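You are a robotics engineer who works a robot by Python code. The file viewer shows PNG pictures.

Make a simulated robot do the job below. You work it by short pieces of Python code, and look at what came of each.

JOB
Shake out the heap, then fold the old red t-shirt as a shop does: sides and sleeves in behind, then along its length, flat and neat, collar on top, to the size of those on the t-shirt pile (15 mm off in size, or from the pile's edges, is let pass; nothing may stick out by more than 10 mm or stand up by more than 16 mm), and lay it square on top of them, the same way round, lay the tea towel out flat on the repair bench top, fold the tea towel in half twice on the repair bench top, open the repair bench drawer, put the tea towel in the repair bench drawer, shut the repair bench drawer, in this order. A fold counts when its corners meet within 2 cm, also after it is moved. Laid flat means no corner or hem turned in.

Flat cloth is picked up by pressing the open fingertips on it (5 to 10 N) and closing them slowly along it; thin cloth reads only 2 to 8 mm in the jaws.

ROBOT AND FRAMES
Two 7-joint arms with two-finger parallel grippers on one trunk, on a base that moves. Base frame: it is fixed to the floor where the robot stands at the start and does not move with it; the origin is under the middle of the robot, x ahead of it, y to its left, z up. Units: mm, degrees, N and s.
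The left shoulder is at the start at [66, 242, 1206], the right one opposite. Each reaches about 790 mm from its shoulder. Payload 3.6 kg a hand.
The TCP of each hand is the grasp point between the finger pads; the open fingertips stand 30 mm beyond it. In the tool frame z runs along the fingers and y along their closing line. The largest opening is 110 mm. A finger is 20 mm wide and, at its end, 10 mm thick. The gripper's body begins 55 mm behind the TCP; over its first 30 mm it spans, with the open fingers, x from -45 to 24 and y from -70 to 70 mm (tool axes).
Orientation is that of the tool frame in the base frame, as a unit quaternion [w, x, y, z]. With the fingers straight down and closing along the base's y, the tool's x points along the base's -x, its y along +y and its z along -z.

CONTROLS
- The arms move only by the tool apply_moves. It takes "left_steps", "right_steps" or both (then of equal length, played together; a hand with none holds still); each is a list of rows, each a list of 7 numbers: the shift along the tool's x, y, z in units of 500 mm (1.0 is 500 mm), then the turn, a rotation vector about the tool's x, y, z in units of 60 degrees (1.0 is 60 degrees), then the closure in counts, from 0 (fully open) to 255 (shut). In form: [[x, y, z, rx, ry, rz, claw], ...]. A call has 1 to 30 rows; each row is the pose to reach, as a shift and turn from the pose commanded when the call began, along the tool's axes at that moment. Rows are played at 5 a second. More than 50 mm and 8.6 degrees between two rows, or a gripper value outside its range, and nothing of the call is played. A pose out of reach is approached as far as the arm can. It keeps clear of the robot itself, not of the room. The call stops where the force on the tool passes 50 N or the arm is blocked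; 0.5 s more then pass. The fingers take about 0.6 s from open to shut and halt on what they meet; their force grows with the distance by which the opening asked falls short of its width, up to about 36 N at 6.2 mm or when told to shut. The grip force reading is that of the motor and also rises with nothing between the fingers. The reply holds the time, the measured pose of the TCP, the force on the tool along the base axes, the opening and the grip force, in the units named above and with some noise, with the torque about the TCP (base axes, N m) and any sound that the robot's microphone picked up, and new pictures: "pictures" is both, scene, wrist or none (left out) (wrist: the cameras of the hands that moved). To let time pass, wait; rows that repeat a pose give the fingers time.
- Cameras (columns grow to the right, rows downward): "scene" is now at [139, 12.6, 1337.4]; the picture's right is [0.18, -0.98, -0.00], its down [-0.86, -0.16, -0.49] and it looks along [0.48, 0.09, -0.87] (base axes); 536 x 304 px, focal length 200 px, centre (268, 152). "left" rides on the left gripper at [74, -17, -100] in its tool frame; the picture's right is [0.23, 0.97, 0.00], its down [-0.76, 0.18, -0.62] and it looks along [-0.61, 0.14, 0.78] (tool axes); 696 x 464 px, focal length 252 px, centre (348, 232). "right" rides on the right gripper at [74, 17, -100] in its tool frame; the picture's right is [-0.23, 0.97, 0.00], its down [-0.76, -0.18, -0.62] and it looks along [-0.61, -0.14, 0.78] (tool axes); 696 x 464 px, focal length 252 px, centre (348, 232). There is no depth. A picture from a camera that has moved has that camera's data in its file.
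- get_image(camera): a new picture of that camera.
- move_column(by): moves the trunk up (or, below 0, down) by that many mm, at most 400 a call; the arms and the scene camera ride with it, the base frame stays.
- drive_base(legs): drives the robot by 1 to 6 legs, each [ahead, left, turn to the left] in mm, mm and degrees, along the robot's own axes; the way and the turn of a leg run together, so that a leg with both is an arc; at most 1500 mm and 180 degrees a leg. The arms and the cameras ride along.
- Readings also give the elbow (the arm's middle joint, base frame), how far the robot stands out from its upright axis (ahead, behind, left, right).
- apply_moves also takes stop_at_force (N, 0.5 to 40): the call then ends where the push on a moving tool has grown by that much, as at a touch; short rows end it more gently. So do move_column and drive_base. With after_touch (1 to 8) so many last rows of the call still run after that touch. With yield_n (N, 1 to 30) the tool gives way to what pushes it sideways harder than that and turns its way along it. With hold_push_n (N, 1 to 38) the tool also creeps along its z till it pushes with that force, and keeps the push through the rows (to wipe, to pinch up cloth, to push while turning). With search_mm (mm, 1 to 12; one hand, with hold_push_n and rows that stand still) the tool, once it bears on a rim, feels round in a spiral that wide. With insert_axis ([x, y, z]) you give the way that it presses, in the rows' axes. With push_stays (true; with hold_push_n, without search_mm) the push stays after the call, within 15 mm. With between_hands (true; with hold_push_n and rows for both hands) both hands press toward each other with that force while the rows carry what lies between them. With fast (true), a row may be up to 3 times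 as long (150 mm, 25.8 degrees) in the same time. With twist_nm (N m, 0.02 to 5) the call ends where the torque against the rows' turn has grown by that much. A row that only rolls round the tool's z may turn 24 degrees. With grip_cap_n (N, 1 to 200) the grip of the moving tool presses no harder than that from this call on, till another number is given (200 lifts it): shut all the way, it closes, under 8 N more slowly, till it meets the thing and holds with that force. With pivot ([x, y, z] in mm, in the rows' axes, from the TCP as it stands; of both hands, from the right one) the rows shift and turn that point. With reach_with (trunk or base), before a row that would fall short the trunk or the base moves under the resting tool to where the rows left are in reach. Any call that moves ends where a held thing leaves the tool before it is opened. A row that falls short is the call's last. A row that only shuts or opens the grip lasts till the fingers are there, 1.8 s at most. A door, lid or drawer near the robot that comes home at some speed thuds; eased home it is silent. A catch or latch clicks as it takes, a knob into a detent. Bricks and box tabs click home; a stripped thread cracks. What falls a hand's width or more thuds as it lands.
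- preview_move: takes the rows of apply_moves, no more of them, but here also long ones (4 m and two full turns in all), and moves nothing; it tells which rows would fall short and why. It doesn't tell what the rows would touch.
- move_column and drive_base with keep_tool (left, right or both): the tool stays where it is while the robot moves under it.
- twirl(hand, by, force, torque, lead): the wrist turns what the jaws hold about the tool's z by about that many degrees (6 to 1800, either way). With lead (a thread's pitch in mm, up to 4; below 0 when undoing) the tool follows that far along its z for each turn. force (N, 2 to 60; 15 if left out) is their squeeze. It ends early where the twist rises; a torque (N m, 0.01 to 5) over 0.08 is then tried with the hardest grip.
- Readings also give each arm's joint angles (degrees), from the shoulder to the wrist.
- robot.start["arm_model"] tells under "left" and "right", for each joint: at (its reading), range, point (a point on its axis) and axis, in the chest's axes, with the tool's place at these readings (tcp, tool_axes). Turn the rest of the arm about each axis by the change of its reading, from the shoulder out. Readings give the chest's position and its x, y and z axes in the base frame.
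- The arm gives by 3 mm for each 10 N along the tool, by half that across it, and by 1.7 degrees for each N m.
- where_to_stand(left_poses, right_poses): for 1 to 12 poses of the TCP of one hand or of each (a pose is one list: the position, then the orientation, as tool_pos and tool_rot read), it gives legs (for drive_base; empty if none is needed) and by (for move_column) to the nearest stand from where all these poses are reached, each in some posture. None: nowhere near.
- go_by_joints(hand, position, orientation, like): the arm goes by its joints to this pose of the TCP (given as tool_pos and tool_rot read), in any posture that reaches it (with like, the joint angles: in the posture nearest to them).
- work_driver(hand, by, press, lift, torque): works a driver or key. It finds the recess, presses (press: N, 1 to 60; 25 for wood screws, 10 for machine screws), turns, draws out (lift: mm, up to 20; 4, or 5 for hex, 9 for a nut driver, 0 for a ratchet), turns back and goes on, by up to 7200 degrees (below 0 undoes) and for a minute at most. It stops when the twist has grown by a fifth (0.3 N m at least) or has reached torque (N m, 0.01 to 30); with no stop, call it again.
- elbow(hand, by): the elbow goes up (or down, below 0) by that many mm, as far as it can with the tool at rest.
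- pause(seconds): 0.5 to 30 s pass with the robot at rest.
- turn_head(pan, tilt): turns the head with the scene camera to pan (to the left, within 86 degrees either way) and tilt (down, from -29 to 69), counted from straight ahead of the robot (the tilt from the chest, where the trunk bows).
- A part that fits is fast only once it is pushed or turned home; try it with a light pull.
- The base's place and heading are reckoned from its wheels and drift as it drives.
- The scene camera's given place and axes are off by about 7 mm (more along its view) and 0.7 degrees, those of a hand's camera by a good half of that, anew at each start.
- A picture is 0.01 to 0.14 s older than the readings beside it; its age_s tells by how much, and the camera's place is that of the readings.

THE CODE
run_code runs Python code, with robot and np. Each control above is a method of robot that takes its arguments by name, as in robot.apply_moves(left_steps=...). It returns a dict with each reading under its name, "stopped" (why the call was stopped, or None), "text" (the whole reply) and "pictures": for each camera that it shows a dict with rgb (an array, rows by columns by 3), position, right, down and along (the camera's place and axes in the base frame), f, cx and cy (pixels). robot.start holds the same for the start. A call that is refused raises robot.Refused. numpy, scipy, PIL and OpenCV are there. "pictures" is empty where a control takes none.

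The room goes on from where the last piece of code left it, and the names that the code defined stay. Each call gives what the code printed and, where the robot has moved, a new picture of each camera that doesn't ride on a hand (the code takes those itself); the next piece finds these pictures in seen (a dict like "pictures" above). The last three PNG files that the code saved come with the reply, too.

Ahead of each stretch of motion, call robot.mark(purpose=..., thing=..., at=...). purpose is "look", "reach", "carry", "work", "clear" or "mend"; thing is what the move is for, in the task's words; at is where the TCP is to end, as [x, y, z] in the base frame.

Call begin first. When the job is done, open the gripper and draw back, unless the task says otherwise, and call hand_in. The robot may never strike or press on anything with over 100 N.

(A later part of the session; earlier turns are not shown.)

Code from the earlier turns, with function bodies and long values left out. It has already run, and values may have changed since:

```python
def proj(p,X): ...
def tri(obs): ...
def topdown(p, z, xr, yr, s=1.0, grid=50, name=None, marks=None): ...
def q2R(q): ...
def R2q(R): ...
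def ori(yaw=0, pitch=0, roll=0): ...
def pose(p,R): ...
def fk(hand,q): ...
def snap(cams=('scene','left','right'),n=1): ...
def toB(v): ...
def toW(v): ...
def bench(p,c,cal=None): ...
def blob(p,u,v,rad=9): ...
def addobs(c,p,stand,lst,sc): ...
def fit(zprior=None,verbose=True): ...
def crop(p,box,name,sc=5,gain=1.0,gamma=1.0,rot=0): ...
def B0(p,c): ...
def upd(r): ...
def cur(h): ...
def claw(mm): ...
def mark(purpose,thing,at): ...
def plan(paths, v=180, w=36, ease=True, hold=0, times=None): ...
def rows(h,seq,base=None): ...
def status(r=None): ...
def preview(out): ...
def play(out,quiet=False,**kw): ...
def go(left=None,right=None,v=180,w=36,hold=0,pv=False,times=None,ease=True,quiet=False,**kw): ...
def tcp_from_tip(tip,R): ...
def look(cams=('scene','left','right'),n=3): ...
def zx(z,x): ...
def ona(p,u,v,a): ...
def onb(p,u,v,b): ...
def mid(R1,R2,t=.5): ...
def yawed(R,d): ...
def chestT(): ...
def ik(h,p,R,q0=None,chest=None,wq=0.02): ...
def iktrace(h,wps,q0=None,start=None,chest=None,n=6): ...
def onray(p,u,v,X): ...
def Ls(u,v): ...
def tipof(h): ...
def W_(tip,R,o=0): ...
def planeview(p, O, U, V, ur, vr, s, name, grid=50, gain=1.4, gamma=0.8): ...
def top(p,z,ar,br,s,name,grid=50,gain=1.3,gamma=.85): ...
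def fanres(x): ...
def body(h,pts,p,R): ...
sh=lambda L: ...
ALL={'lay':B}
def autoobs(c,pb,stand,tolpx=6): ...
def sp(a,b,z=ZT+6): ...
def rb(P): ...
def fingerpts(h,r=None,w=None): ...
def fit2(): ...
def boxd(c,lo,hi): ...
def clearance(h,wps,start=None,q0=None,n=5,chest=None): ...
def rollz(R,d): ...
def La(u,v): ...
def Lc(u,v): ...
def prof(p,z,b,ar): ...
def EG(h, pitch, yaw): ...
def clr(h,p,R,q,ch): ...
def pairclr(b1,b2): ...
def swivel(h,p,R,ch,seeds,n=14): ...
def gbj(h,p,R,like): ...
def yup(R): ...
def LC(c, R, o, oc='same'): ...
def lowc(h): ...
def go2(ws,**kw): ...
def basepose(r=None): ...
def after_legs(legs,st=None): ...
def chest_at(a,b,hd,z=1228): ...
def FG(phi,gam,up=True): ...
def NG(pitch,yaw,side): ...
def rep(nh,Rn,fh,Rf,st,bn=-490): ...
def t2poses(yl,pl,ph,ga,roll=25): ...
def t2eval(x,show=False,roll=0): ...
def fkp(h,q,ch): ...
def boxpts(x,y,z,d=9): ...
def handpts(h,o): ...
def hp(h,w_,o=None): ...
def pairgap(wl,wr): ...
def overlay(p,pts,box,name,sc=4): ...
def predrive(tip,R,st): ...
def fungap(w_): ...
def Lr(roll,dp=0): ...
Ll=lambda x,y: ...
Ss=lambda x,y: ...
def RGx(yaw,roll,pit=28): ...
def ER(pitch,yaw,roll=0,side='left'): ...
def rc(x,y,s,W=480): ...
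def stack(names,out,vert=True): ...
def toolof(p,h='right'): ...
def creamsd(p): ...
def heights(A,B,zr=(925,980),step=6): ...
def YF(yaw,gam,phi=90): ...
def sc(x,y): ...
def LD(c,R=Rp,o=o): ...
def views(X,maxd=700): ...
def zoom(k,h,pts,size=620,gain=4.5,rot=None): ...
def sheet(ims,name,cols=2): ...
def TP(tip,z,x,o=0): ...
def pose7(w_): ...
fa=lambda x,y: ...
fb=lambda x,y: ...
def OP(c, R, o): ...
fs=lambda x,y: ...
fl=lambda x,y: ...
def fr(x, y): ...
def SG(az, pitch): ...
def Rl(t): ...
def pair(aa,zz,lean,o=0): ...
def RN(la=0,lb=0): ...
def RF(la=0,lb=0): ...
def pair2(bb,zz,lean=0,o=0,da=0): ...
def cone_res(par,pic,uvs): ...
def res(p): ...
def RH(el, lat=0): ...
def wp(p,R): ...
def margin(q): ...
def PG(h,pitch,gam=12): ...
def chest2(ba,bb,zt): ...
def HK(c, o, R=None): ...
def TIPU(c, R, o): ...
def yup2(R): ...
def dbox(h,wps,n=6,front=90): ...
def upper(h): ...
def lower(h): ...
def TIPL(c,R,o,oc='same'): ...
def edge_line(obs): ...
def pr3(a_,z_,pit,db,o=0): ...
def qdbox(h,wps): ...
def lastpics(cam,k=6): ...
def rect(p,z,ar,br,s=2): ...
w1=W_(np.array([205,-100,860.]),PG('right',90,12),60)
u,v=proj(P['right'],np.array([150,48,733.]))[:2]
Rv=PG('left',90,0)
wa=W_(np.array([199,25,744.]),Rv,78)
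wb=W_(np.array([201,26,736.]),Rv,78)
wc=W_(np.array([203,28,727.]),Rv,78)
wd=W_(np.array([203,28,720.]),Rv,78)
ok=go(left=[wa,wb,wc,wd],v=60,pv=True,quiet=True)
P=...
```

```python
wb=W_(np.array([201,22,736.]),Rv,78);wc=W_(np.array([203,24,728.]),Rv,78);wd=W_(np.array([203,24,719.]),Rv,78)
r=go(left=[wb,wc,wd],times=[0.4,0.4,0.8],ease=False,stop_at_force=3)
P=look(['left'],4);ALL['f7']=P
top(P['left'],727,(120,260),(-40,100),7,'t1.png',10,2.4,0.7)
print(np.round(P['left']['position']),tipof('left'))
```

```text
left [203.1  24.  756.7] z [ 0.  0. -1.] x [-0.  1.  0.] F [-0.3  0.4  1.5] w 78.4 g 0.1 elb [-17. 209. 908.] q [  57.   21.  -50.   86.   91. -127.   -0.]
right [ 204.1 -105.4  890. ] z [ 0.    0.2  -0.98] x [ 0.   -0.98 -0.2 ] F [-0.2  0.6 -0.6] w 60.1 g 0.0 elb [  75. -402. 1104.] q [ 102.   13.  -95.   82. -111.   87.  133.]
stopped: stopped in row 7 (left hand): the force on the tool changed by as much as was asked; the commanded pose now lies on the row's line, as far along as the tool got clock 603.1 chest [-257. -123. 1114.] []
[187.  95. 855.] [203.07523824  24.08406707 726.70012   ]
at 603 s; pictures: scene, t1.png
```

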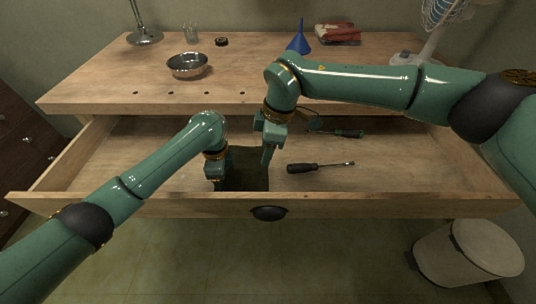

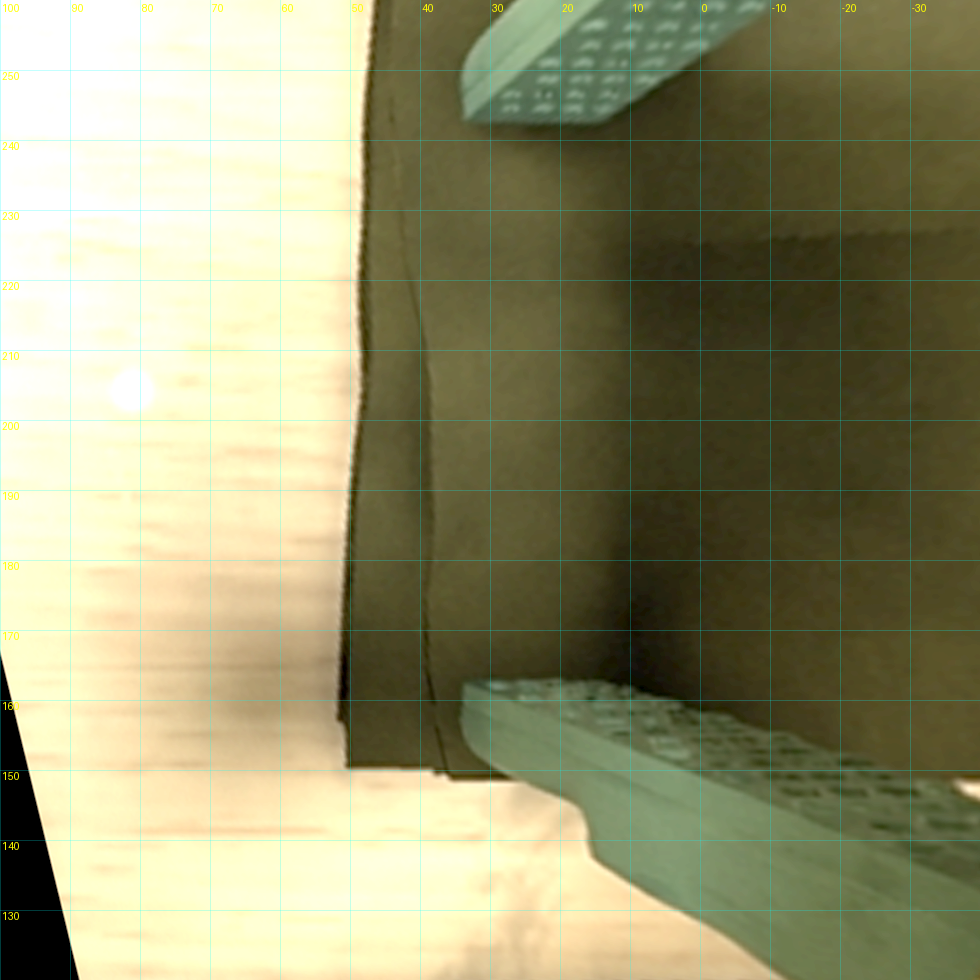

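```python
w1=W_(np.array([203,24,740.]),Rv,78);w2=W_(np.array([208,24,756.]),Rv,78)
mark('clear','tea towel',w2[0])
r=go(left=[w1,w2],v=50)
P=look(['left'],4);ALL['f8']=P
top(P['left'],727,(120,260),(-40,100),7,'t1.png',10,2.4,0.7)
top(P['left'],727,(120,400),(-160,100),4,'t2.png',50,2.0,0.7)
print(np.round(P['left']['position']),tipof('left'))
```

```text
left [207.7  25.2 785.1] z [ 0.   -0.01 -1.  ] x [ 0.    1.   -0.01] F [-0.7  0.7 -0.2] w 78.4 g 0.0 elb [ -7. 214. 923.] q [  60.   22.  -50.   87.   97. -131.    3.]
right [ 204.4 -105.5  889.9] z [ 0.    0.2  -0.98] x [ 0.   -0.98 -0.2 ] F [-0.3  0.6 -0.4] w 60.1 g 0.0 elb [  75. -402. 1104.] q [ 102.   13.  -95.   82. -111.   87.  133.]
stopped: None clock 604.4 chest [-256. -123. 1114.] []
[193.  97. 883.] [207.69508563  24.99508944 755.10078044]
at 604 s; pictures: scene, t1.png, t2.png
```

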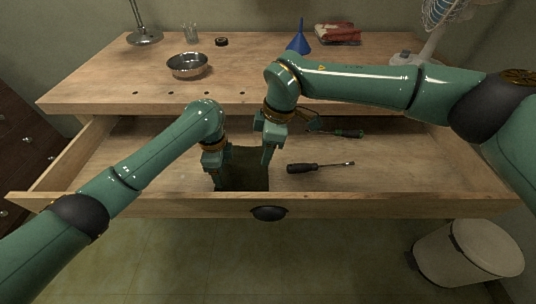

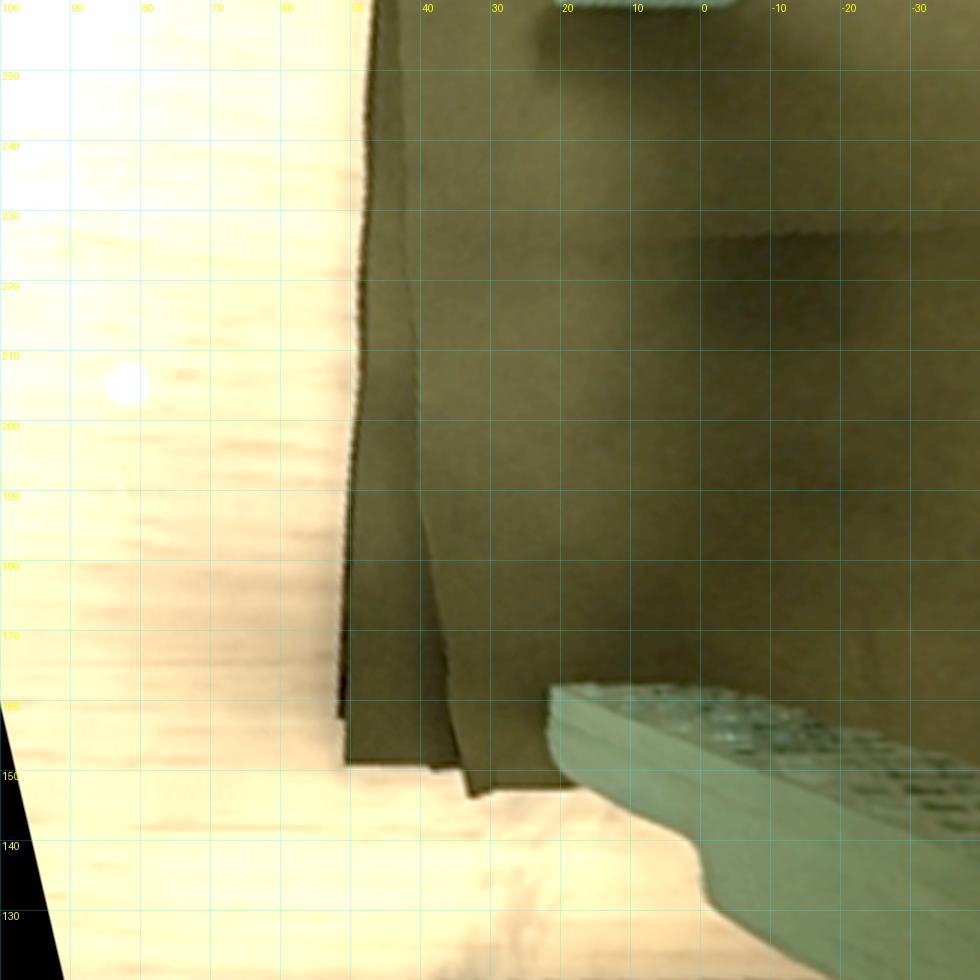

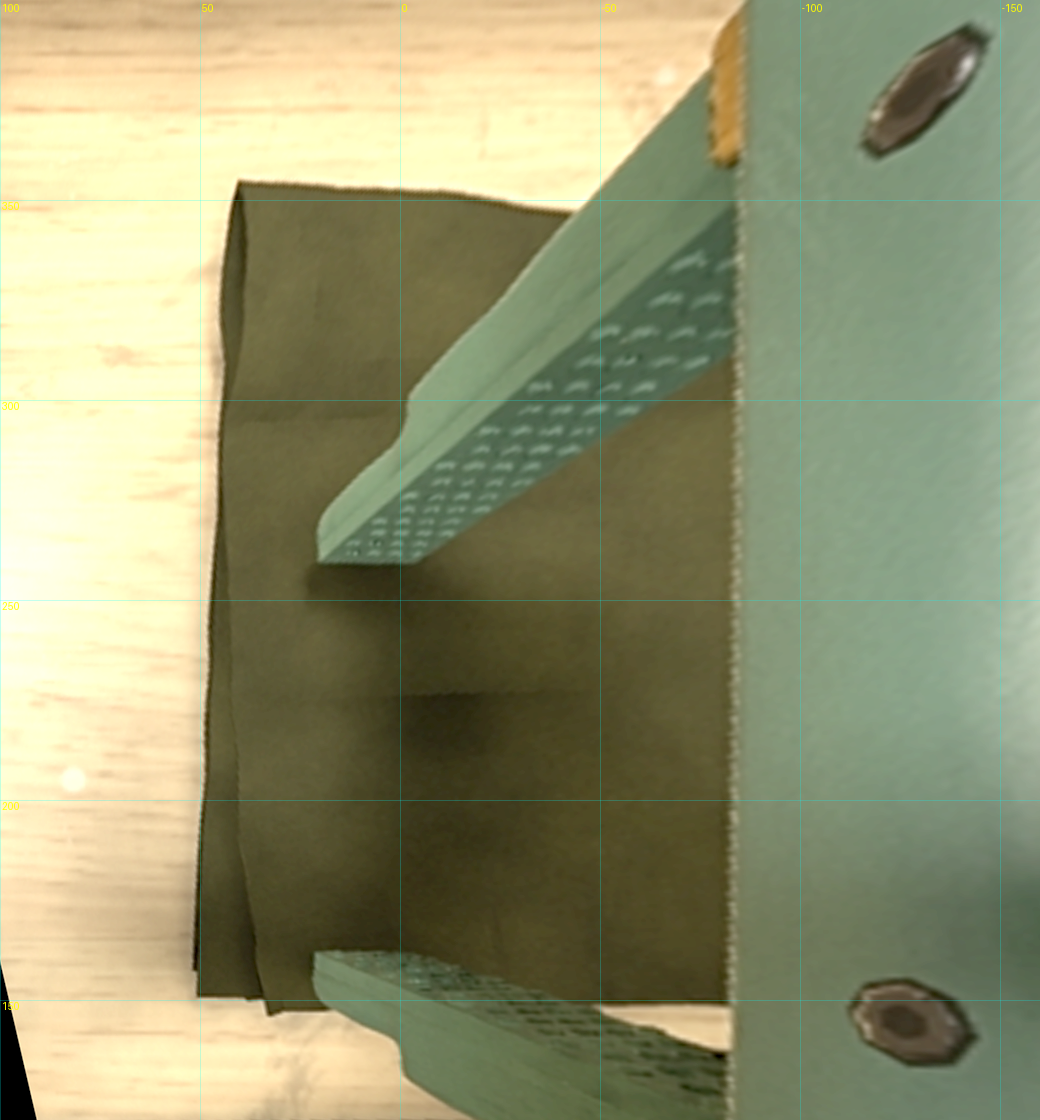

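```python
s0=W_(np.array([203,8,738.]),Rv,78);s1=W_(np.array([203,8,729.3]),Rv,78);s2=W_(np.array([207,17,728.8]),Rv,78)
mark('work','tea towel',s2[0])
r=go(left=[s0,s1,s2],times=[0.6,0.6,0.8],ease=False)
P=look(['left'],4);ALL['f9']=P
top(P['left'],727,(120,260),(-40,100),7,'t1.png',10,2.4,0.7)
print(np.round(P['left']['position']),tipof('left'))
```

```text
left [207.2  16.5 759.2] z [ 0.  0. -1.] x [0. 1. 0.] F [-0.7  0.4  0. ] w 78.4 g 0.1 elb [-12. 203. 912.] q [  58.   20.  -51.   84.   91. -127.   -0.]
right [ 204.4 -105.5  889.9] z [ 0.    0.2  -0.98] x [ 0.   -0.98 -0.2 ] F [-0.3  0.5 -0.5] w 60.1 g 0.1 elb [  75. -402. 1104.] q [ 102.   13.  -95.   82. -111.   87.  133.]
stopped: None clock 606.8 chest [-256. -123. 1114.] []
[192.  88. 858.] [207.22557706  16.49273211 729.2       ]
at 607 s; pictures: scene, t1.png
```

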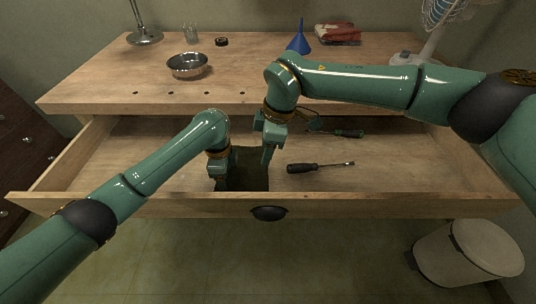

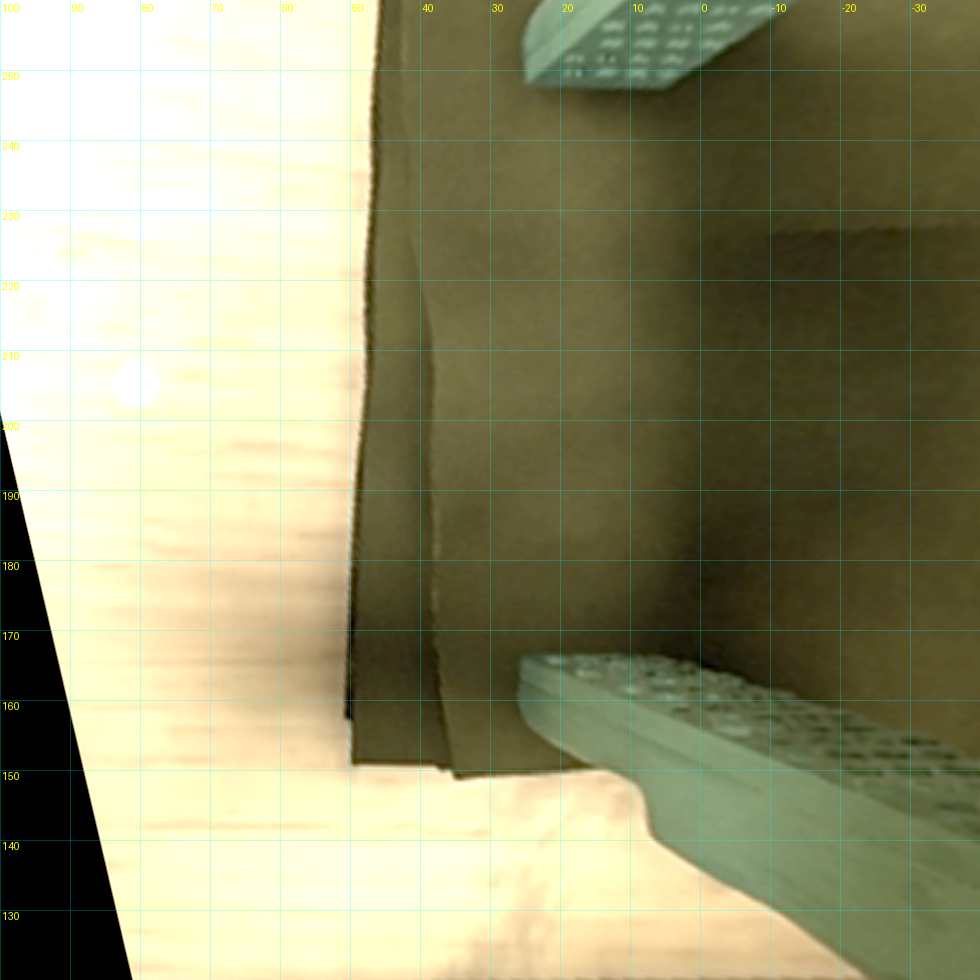

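```python
s1=W_(np.array([207.5,17,727.6]),Rv,78);s2=W_(np.array([210,24,727.6]),Rv,78)
r=go(left=[s1,s2],times=[0.4,0.6],ease=False)
P=look(['left'],4);ALL['f10']=P
top(P['left'],727,(120,260),(-40,100),7,'t1.png',10,2.4,0.7)
print(np.round(P['left']['position']),tipof('left'))
```

```text
left [210.3  24.3 757.4] z [-0.  0. -1.] x [-0.01  1.    0.  ] F [-0.7  0.2  0.4] w 78.4 g 0.0 elb [-12. 206. 913.] q [  58.   20.  -50.   84.   90. -126.   -2.]
right [ 204.3 -105.5  890. ] z [ 0.    0.2  -0.98] x [ 0.   -0.98 -0.2 ] F [-0.3  0.8 -0.4] w 60.1 g 0.0 elb [  75. -402. 1104.] q [ 102.   13.  -95.   82. -111.   87.  133.]
stopped: None clock 608.2 chest [-256. -123. 1114.] []
[195.  95. 856.] [210.18098732  24.26772205 727.40012016]
at 608 s; pictures: scene, t1.png
```

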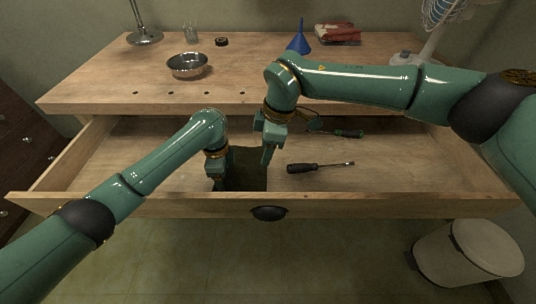

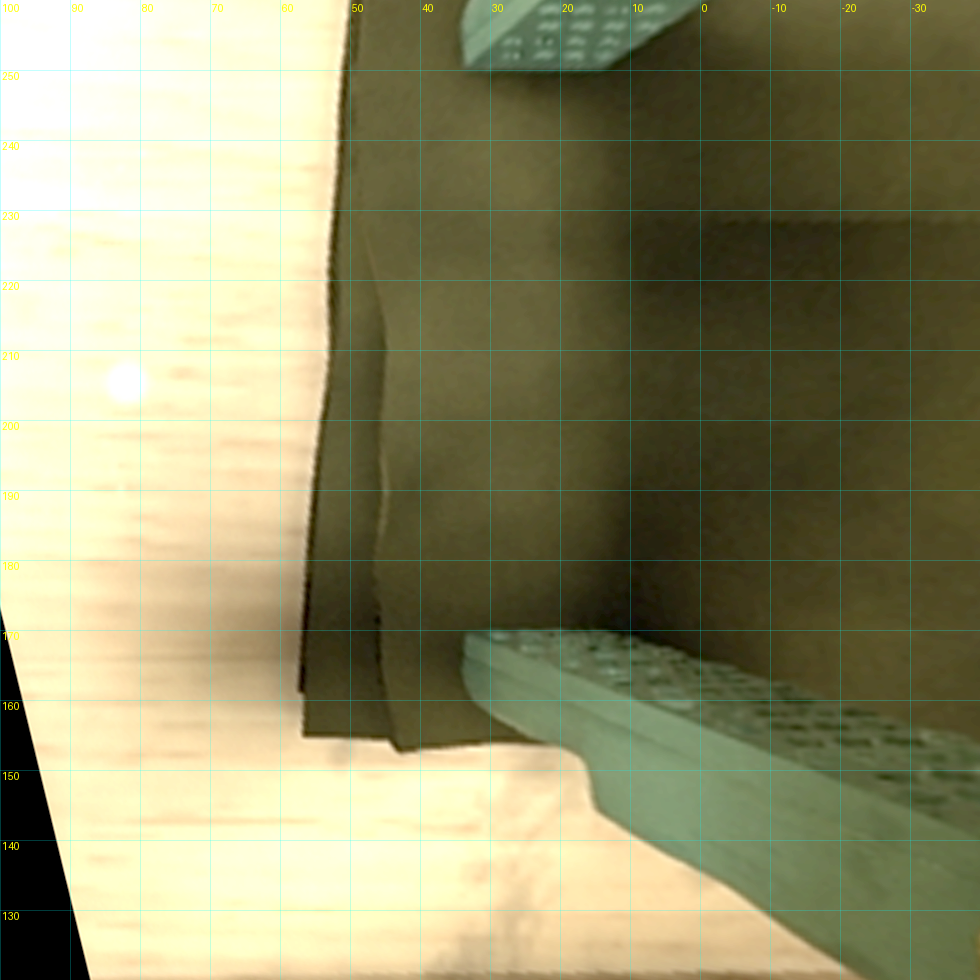

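```python
u1=W_(np.array([210,24,742.]),Rv,78);u2=W_(np.array([206,14,742.]),Rv,78)
r=go(left=[u1,u2],times=[0.4,0.4],ease=False,quiet=True)
P=look(['left'],4);ALL['f11']=P
top(P['left'],727,(130,210),(0,80),12,'t0.png',10,2.4,0.7)
s1=W_(np.array([206,14,728.5]),Rv,78);s2=W_(np.array([211,27,728.3]),Rv,78)
r=go(left=[s1,s2],times=[0.6,1.0],ease=False)
P=look(['left'],4);ALL['f12']=P
top(P['left'],727,(130,210),(0,80),12,'t1.png',10,2.4,0.7)
print(np.round(ALL['f11']['left']['position']),np.round(P['left']['position']),tipof('left'))
```

```text
left [210.9  26.2 758.5] z [ 0.01 -0.   -1.  ] x [ 0.  1. -0.] F [-1.   0.4  0. ] w 78.4 g 0.0 elb [-14. 207. 911.] q [  58.   20.  -50.   84.   90. -127.   -2.]
right [ 204.4 -105.4  889.9] z [ 0.    0.2  -0.98] x [ 0.   -0.98 -0.2 ] F [-0.1  0.6 -0.4] w 60.1 g 0.1 elb [  75. -402. 1104.] q [ 102.   13.  -95.   82. -111.   87.  133.]
stopped: None clock 611.3 chest [-256. -123. 1114.] []
[190.  86. 871.] [195.  98. 857.] [211.09260197  26.18166419 728.50047955]
at 611 s; pictures: scene, t0.png, t1.png
```

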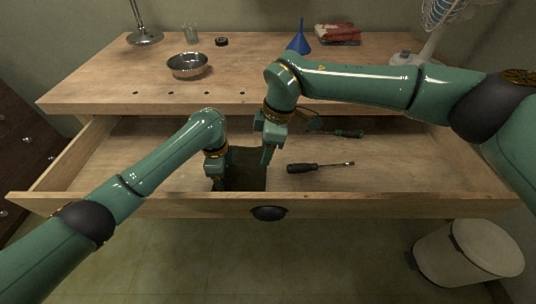

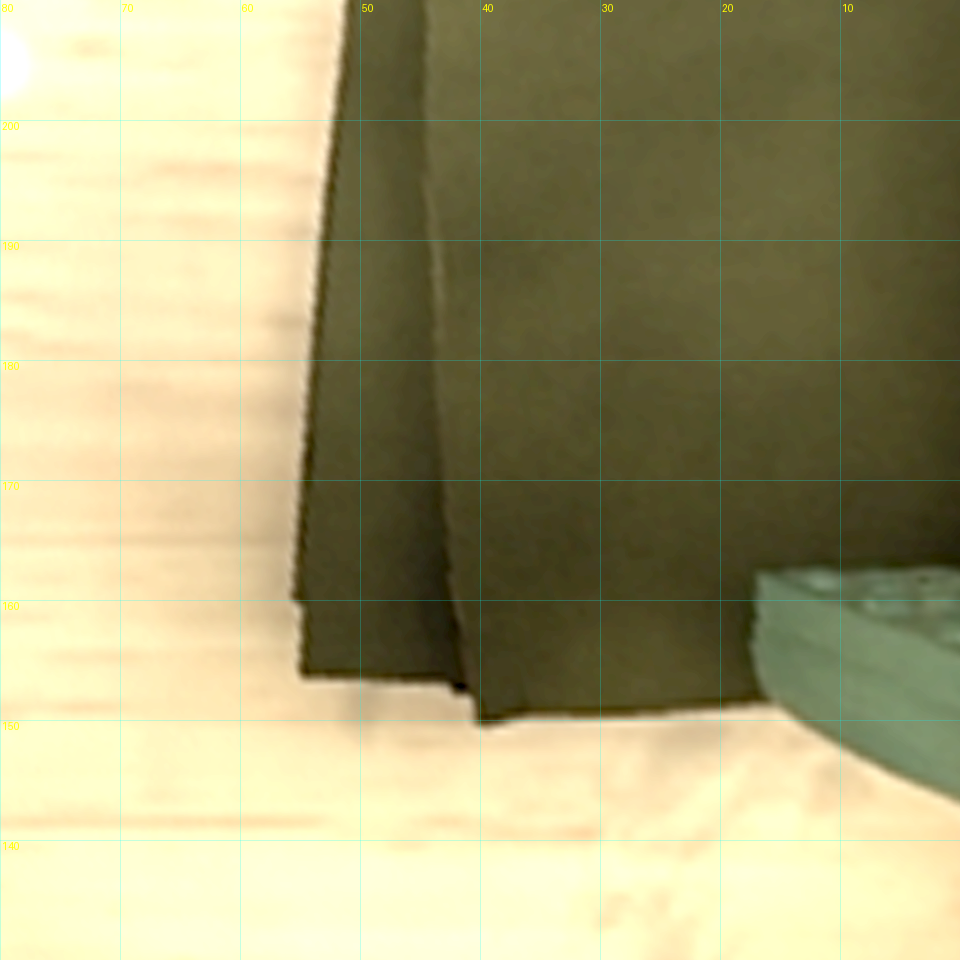

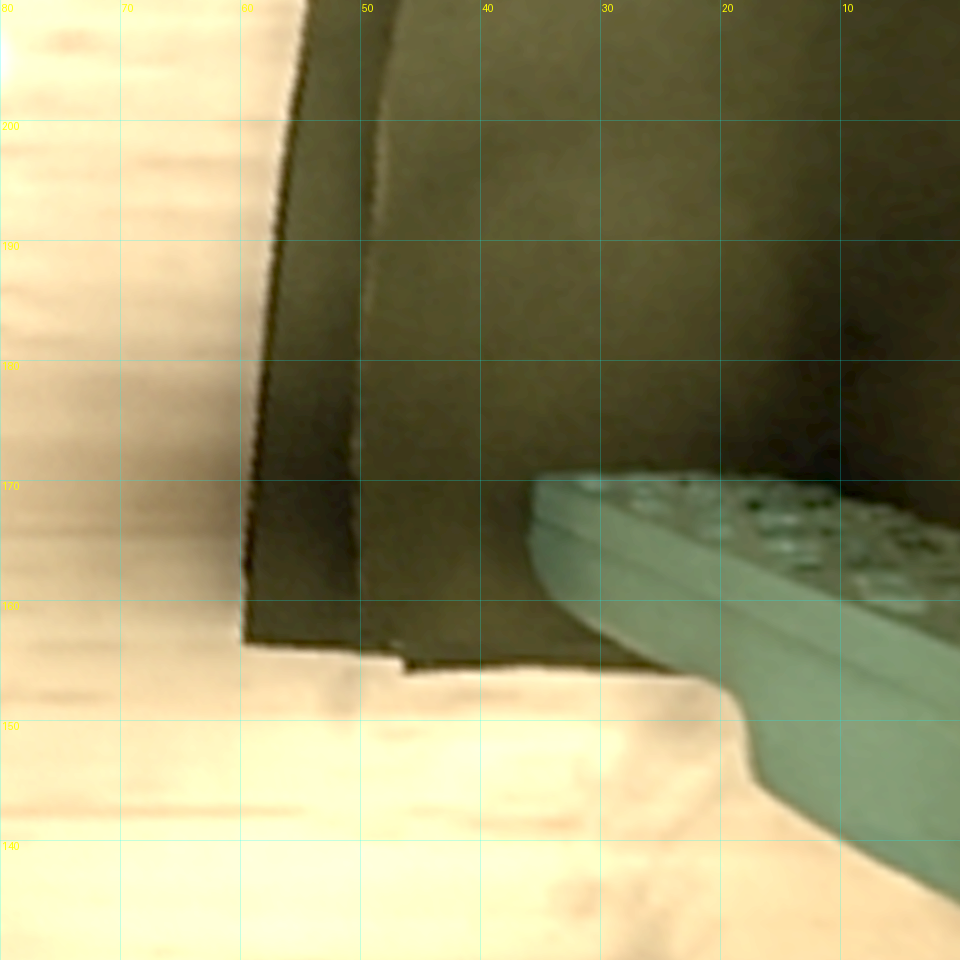

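```python
u1=W_(np.array([211,26,745.]),Rv,78);u2=W_(np.array([216,40,790.]),Rv,78)
mark('clear','tea towel',u2[0])
r=go(left=[u1,u2],times=[0.4,0.6],ease=False)
P=look(['left','right'],4);ALL['f13']=P
top(P['left'],727,(130,210),(10,90),12,'t1.png',10,2.4,0.7)
top(P['left'],727,(120,400),(-160,100),4,'t2.png',50,2.0,0.7)
top(P['right'],731,(120,400),(-160,100),4,'t3.png',50,2.0,0.7)
print(np.round(P['left']['position']),tipof('left'))
```

```text
left [216.3  40.5 820.5] z [-0.  0. -1.] x [0. 1. 0.] F [-0.7  0.5 -0.4] w 78.4 g 0.0 elb [  5. 226. 946.] q [  65.   24.  -51.   88.  105. -136.    7.]
right [ 204.3 -105.4  889.9] z [ 0.    0.2  -0.98] x [ 0.   -0.98 -0.2 ] F [-0.3  0.4 -0.4] w 60.1 g 0.1 elb [  75. -402. 1104.] q [ 102.   13.  -95.   82. -111.   87.  133.]
stopped: None clock 612.7 chest [-256. -123. 1114.] []
[201. 112. 919.] [216.25357495  40.51450846 790.50012007]
at 613 s; pictures: scene, t1.png, t2.png, t3.png
```

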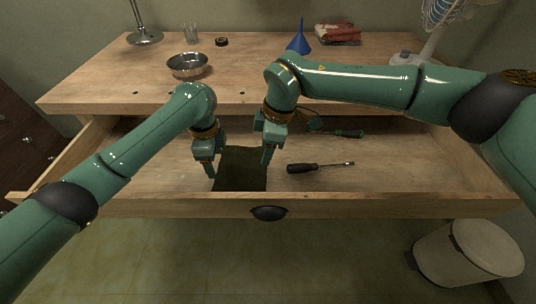

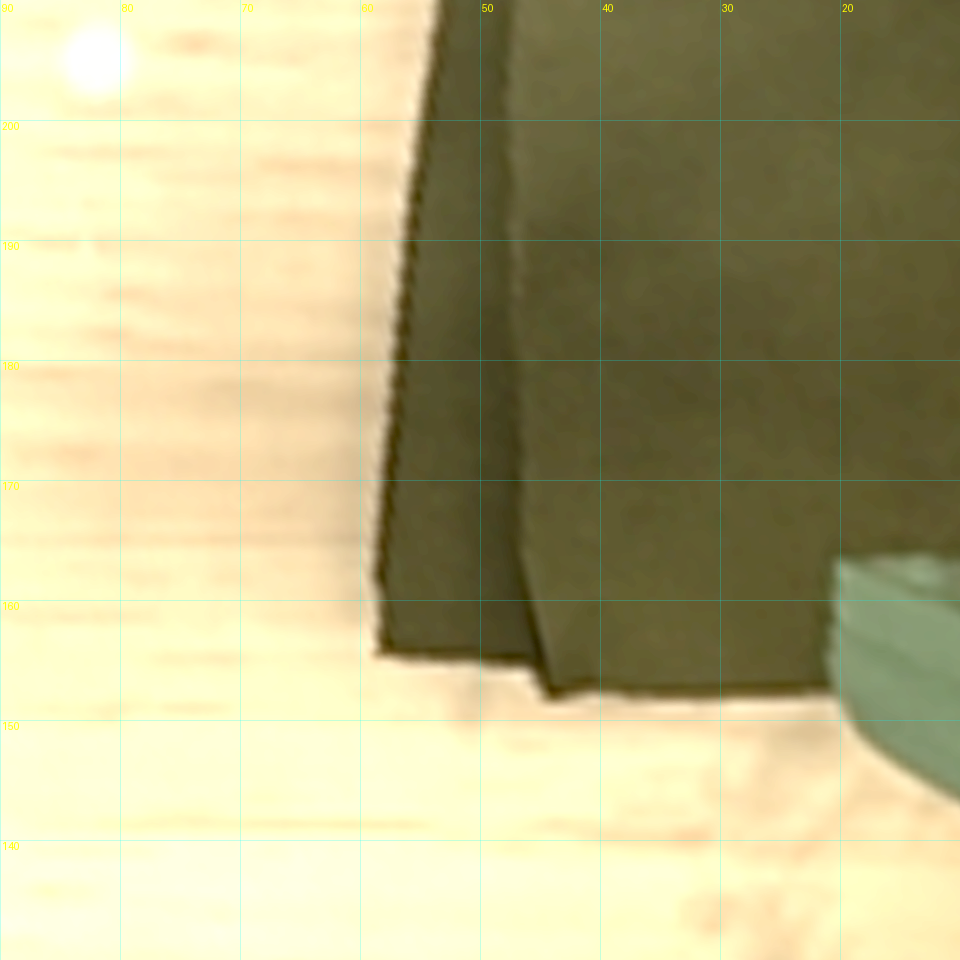

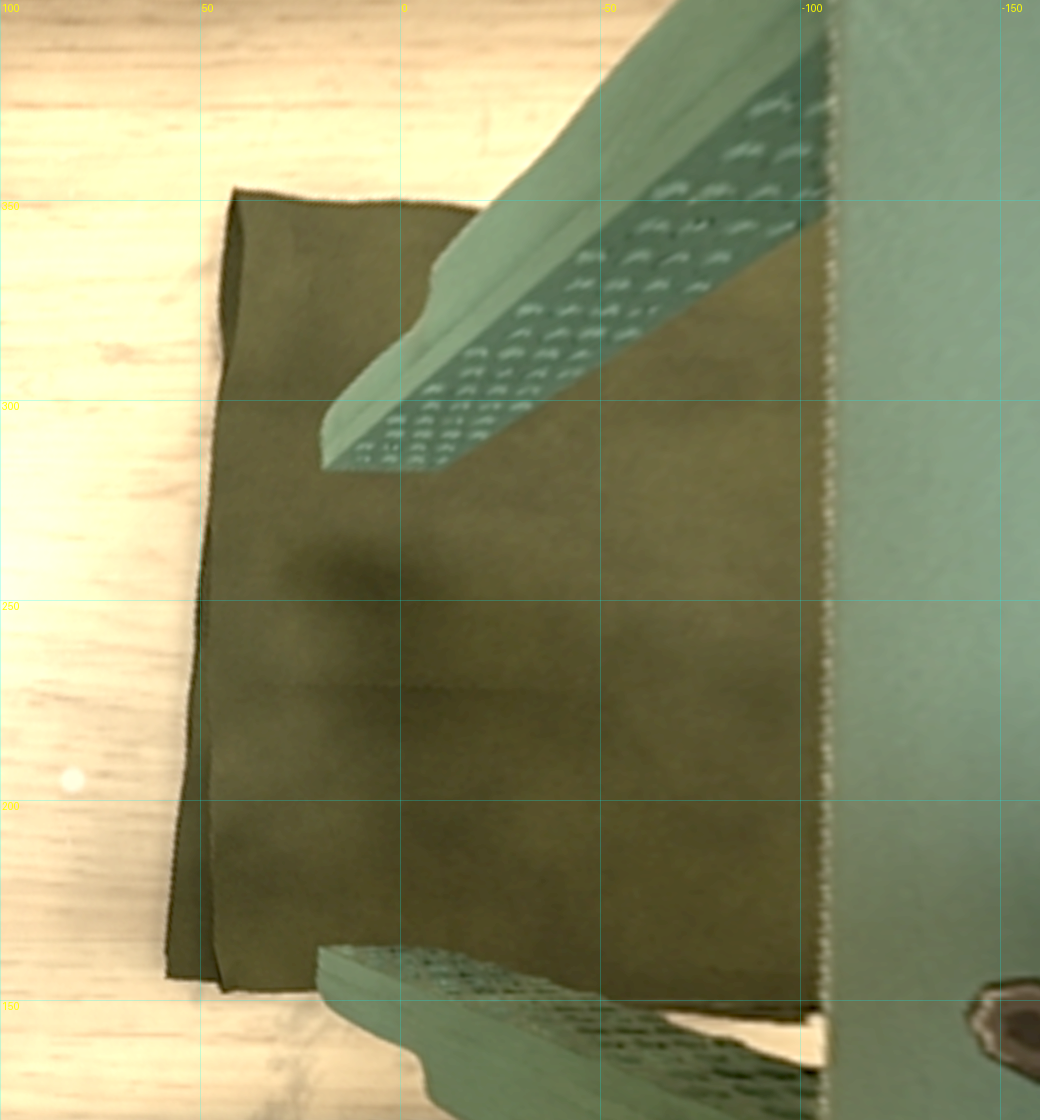

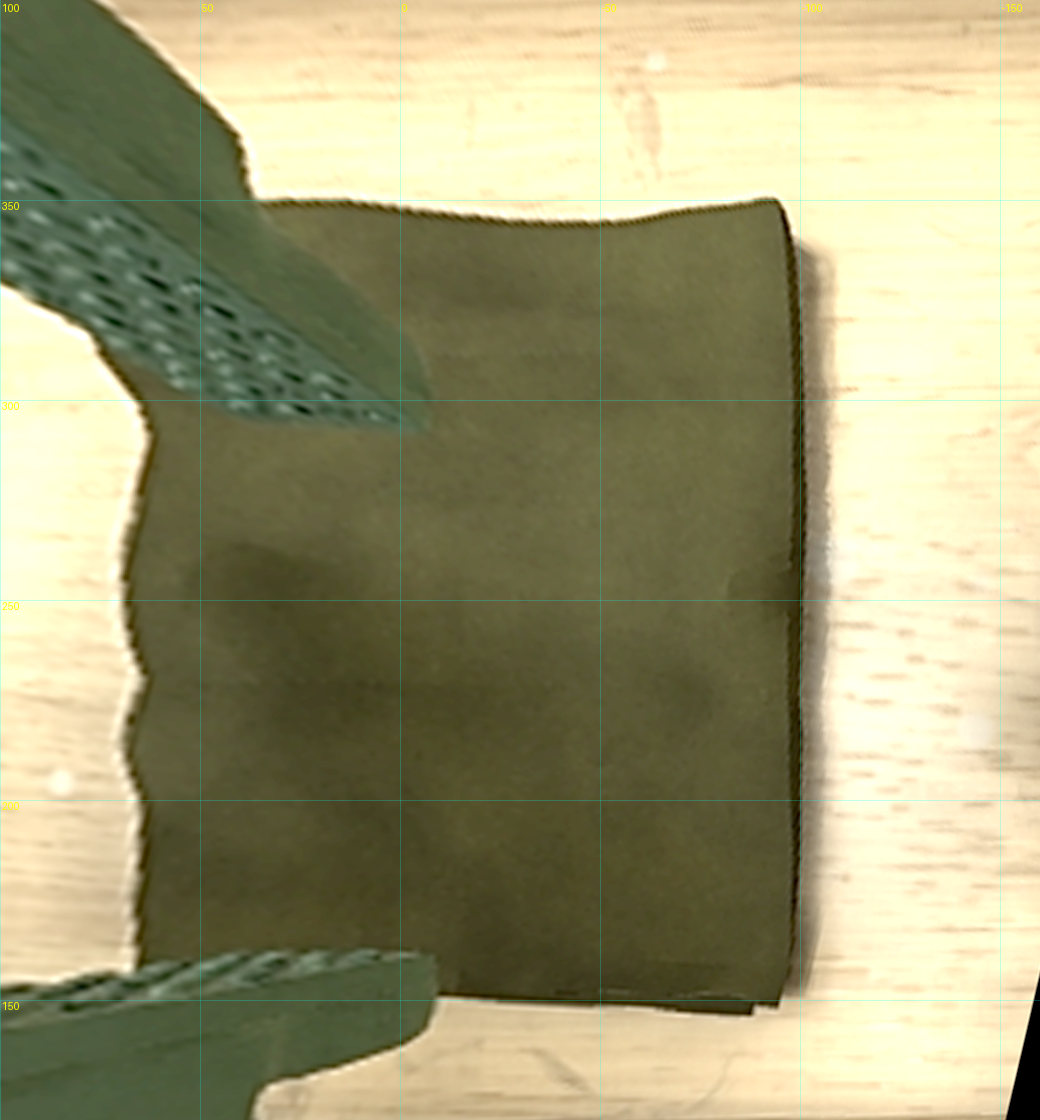

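```python
from scipy.spatial.transform import Rotation as Rot
def FW(p,roll,yaw=0):
    # roll 0: camera to the left (jaws vertical); roll 90: camera on top
    z=np.array([np.cos(np.radians(p))*np.cos(np.radians(yaw)),np.cos(np.radians(p))*np.sin(np.radians(yaw)),-np.sin(np.radians(p))])
    xl=np.array([-np.sin(np.radians(yaw)),np.cos(np.radians(yaw)),0]);xu=np.cross(z,xl)
    return zx(z,np.cos(np.radians(roll))*xl+np.sin(np.radians(roll))*xu)
print(FW(20,90).as_matrix().round(2))
la=W_(np.array([220,160,850.]),FW(82,0),60)
for roll in (0,45,90):
  for b_ in (60,):
    wps=[la,W_(np.array([110,130,880.]),FW(70,roll/3),20),W_(np.array([50,b_+20,850.]),FW(60,roll*2/3),0),W_(np.array([70,b_,785.]),FW(50,roll),0),W_(np.array([250,b_,785.]),FW(35,roll),0),W_(np.array([380,b_,785.]),FW(20,roll),0),W_(np.array([456,b_,785.]),FW(18,roll),0)]
    print('roll',roll);dbox('left',wps)
```

```text
[[ 0.34  0.    0.94]
 [ 0.   -1.    0.  ]
 [ 0.94  0.   -0.34]]
roll 0
left [216. 160. 880.] [  63.   41.  -41.  100.  108. -135.   -2.] 0.0 elb [-37. 312. 970.] drawer front 59
left [100. 130. 908.] [  55.   56.  -40.  137.  106. -131.   19.] 0.0 elb [-96. 366. 982.] drawer front 45
left [ 35.  80. 876.] [  63.   51.  -65.  144.   94. -131.   38.] 35.9 elb [-64. 344. 981.] drawer front 36
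left [ 51.  60. 808.] [  56.   52.  -86.  144.   44. -114.   35.] 5.0 elb [-91. 346. 953.] drawer front 14
left [225.  60. 802.] [ 66.  45. -86. 115.  26. -83.  20.] 0.0 elb [-45. 320. 969.] drawer front -16
left [352.  60. 795.] [ 70.  33. -87.  84.   1. -60.  23.] 0.0 elb [ -6. 264. 960.] drawer front -10
left [427.  60. 794.] [ 74.  21. -89.  58.  -5. -43.  23.] 0.0 elb [ 25. 207. 967.] drawer front 12
roll 45
left [216. 160. 880.] [  63.   41.  -41.  100.  108. -135.   -2.] 0.0 elb [-37. 312. 970.] drawer front 59
left [100. 130. 908.] [  53.   55.  -39.  137.  106. -132.    4.] 0.0 elb [-96. 364. 977.] drawer front 45
left [ 35.  80. 876.] [  62.   50.  -63.  144.   95. -133.    8.] 35.9 elb [-66. 342. 975.] drawer front 36
left [ 51.  60. 808.] [  57.   52.  -87.  144.   44. -113.  -10.] 5.0 elb [-89. 346. 956.] drawer front 14
left [225.  60. 802.] [ 67.  45. -87. 115.  26. -83. -24.] 0.0 elb [-43. 320. 971.] drawer front -16
left [352.  60. 795.] [ 70.  33. -88.  84.   1. -60. -21.] 0.0 elb [ -5. 265. 962.] drawer front -12
left [427.  60. 794.] [ 75.  21. -90.  58.  -5. -44. -21.] 0.0 elb [ 26. 207. 969.] drawer front 12
roll 90
left [216. 160. 880.] [  63.   41.  -41.  100.  108. -135.   -2.] 0.0 elb [-37. 312. 970.] drawer front 59
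left [100. 130. 908.] [  52.   54.  -37.  137.  107. -134.  -10.] 0.0 elb [-97. 361. 971.] drawer front 45
left [ 35.  80. 876.] [  59.   49.  -60.  144.   96. -136.  -22.] 35.9 elb [-70. 339. 965.] drawer front 36
left [ 51.  60. 808.] [  58.   52.  -88.  144.   44. -113.  -54.] 5.0 elb [-86. 346. 958.] drawer front 14
left [225.  60. 802.] [ 68.  45. -88. 115.  26. -83. -69.] 0.0 elb [-41. 320. 974.] drawer front -16
left [352.  60. 795.] [ 71.  33. -89.  84.   2. -60. -66.] 0.0 elb [ -3. 265. 964.] drawer front -5
left [427.  60. 794.] [ 75.  21. -91.  58.  -5. -44. -65.] 0.0 elb [ 27. 207. 970.] drawer front 13
at 613 s; pictures: none, as the robot has not moved
```

```python
la=W_(np.array([232,150,850.]),FW(86,0),40)
ra=W_(np.array([170,-290,940.]),PG('right',85,12),80)
print(qdbox('left',[la]),qdbox('right',[ra]))
ok=go(left=[la],right=[ra],v=170,pv=True,quiet=True)
if 'every row is in reach' in ok['text']:
    mark('clear','tea towel',la[0])
    r=go(left=[la],right=[ra],v=170)
    P=look(['left','right'],4);ALL['f14']=P
    u,v=proj(P['left'],np.array([250,45,730.]))[:2];print(u,v)
    crop(P['left'],(int(u)-100,int(v)-60,int(u)+110,int(v)+70),'c1.png',sc=6,gain=2.4,gamma=0.7)
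    top(P['left'],727,(120,400),(-160,100),4,'t2.png',50,2.0,0.7)
    top(P['right'],731,(120,400),(-160,100),4,'t3.png',50,2.0,0.7)
    print(np.round(P['left']['position']))
```

```text
['61'] ['86']
rows 7
PREVIEW every row is in reach
left [229.2 150.  879.1] z [ 0.07 -0.   -1.  ] x [-0.  1. -0.] F [-0.5  0.5  0. ] w 40.5 g 0.1 elb [-17. 296. 979.] q [  68.   38.  -44.   92.  112. -138.   -1.]
right [ 167.7 -296.7  968.7] z [ 0.09  0.21 -0.97] x [ 0.02 -0.98 -0.21] F [-0.2  0.9 -0.2] w 80.9 g 0.1 elb [ -10. -578. 1146.] q [ 112.   49.  -94.  111. -110.   93.  124.]
stopped: None clock 614.7 chest [-256. -123. 1114.] []
334.83975357015544 218.3218471913899
[207. 221. 976.]
at 615 s; pictures: scene, c1.png, t2.png, t3.png
```

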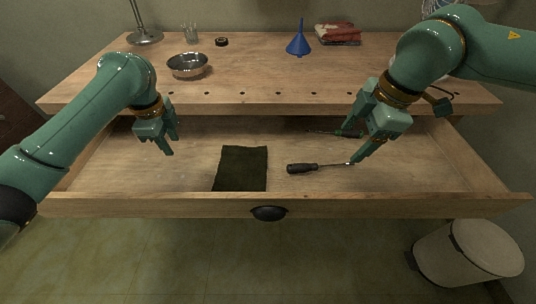

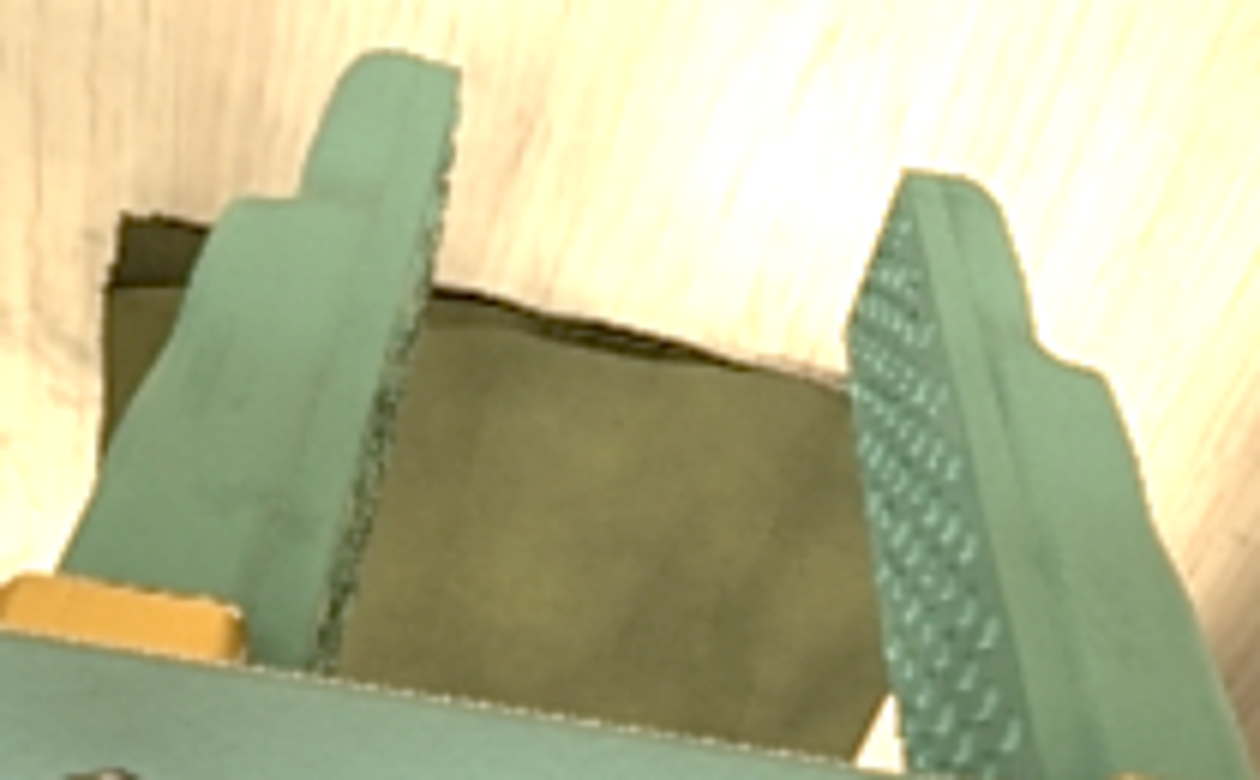

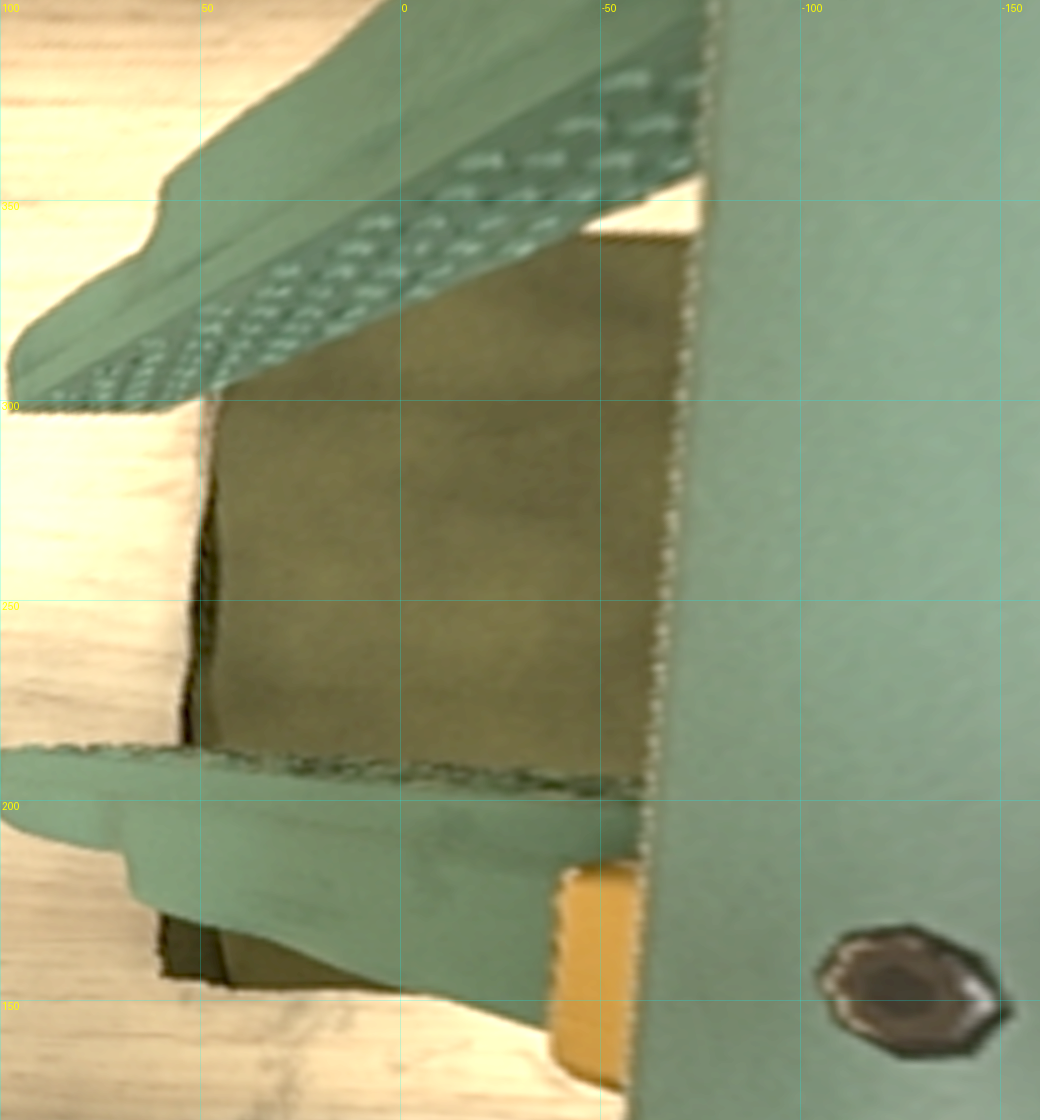

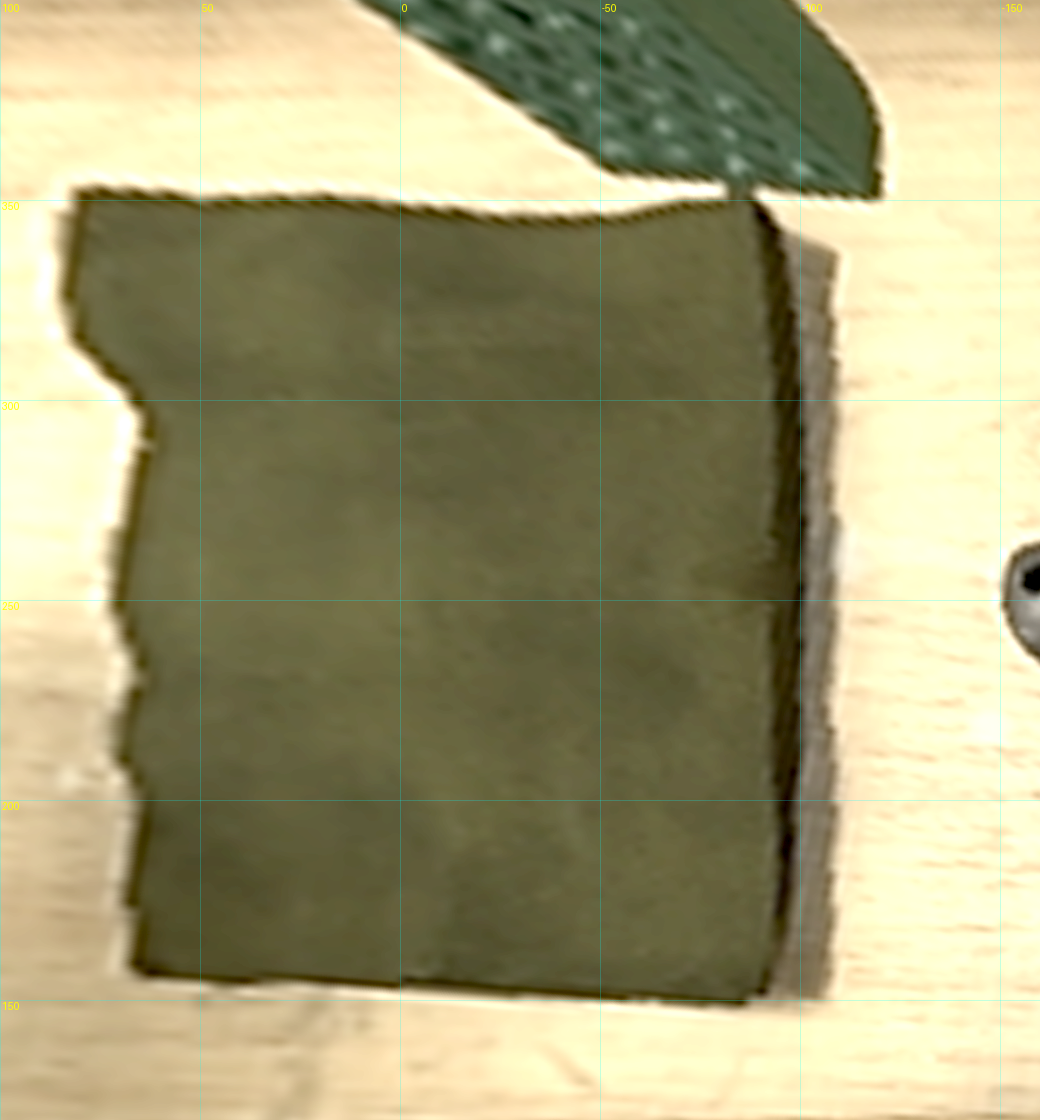

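```python
lb=W_(np.array([185,148,856.]),FW(86,0),0)
mark('reach','repair bench drawer',[55,-20,810])
r=go(left=[lb],v=120,quiet=True)
P=look(['left'],5);ALL['f15']=P
u,v=proj(P['left'],np.array([325,45,732.]))[:2];print(u,v)
crop(P['left'],(int(u)-45,int(v)-30,int(u)+45,int(v)+30),'c1.png',sc=14,gain=2.6,gamma=0.7)
top(P['left'],727,(260,380),(-20,100),8,'t2.png',10,2.6,0.7)
print(np.round(P['left']['position']))
```

```text
425.0059816745978 228.1492987116294
[160. 218. 984.]
at 616 s; pictures: scene, c1.png, t2.png
```

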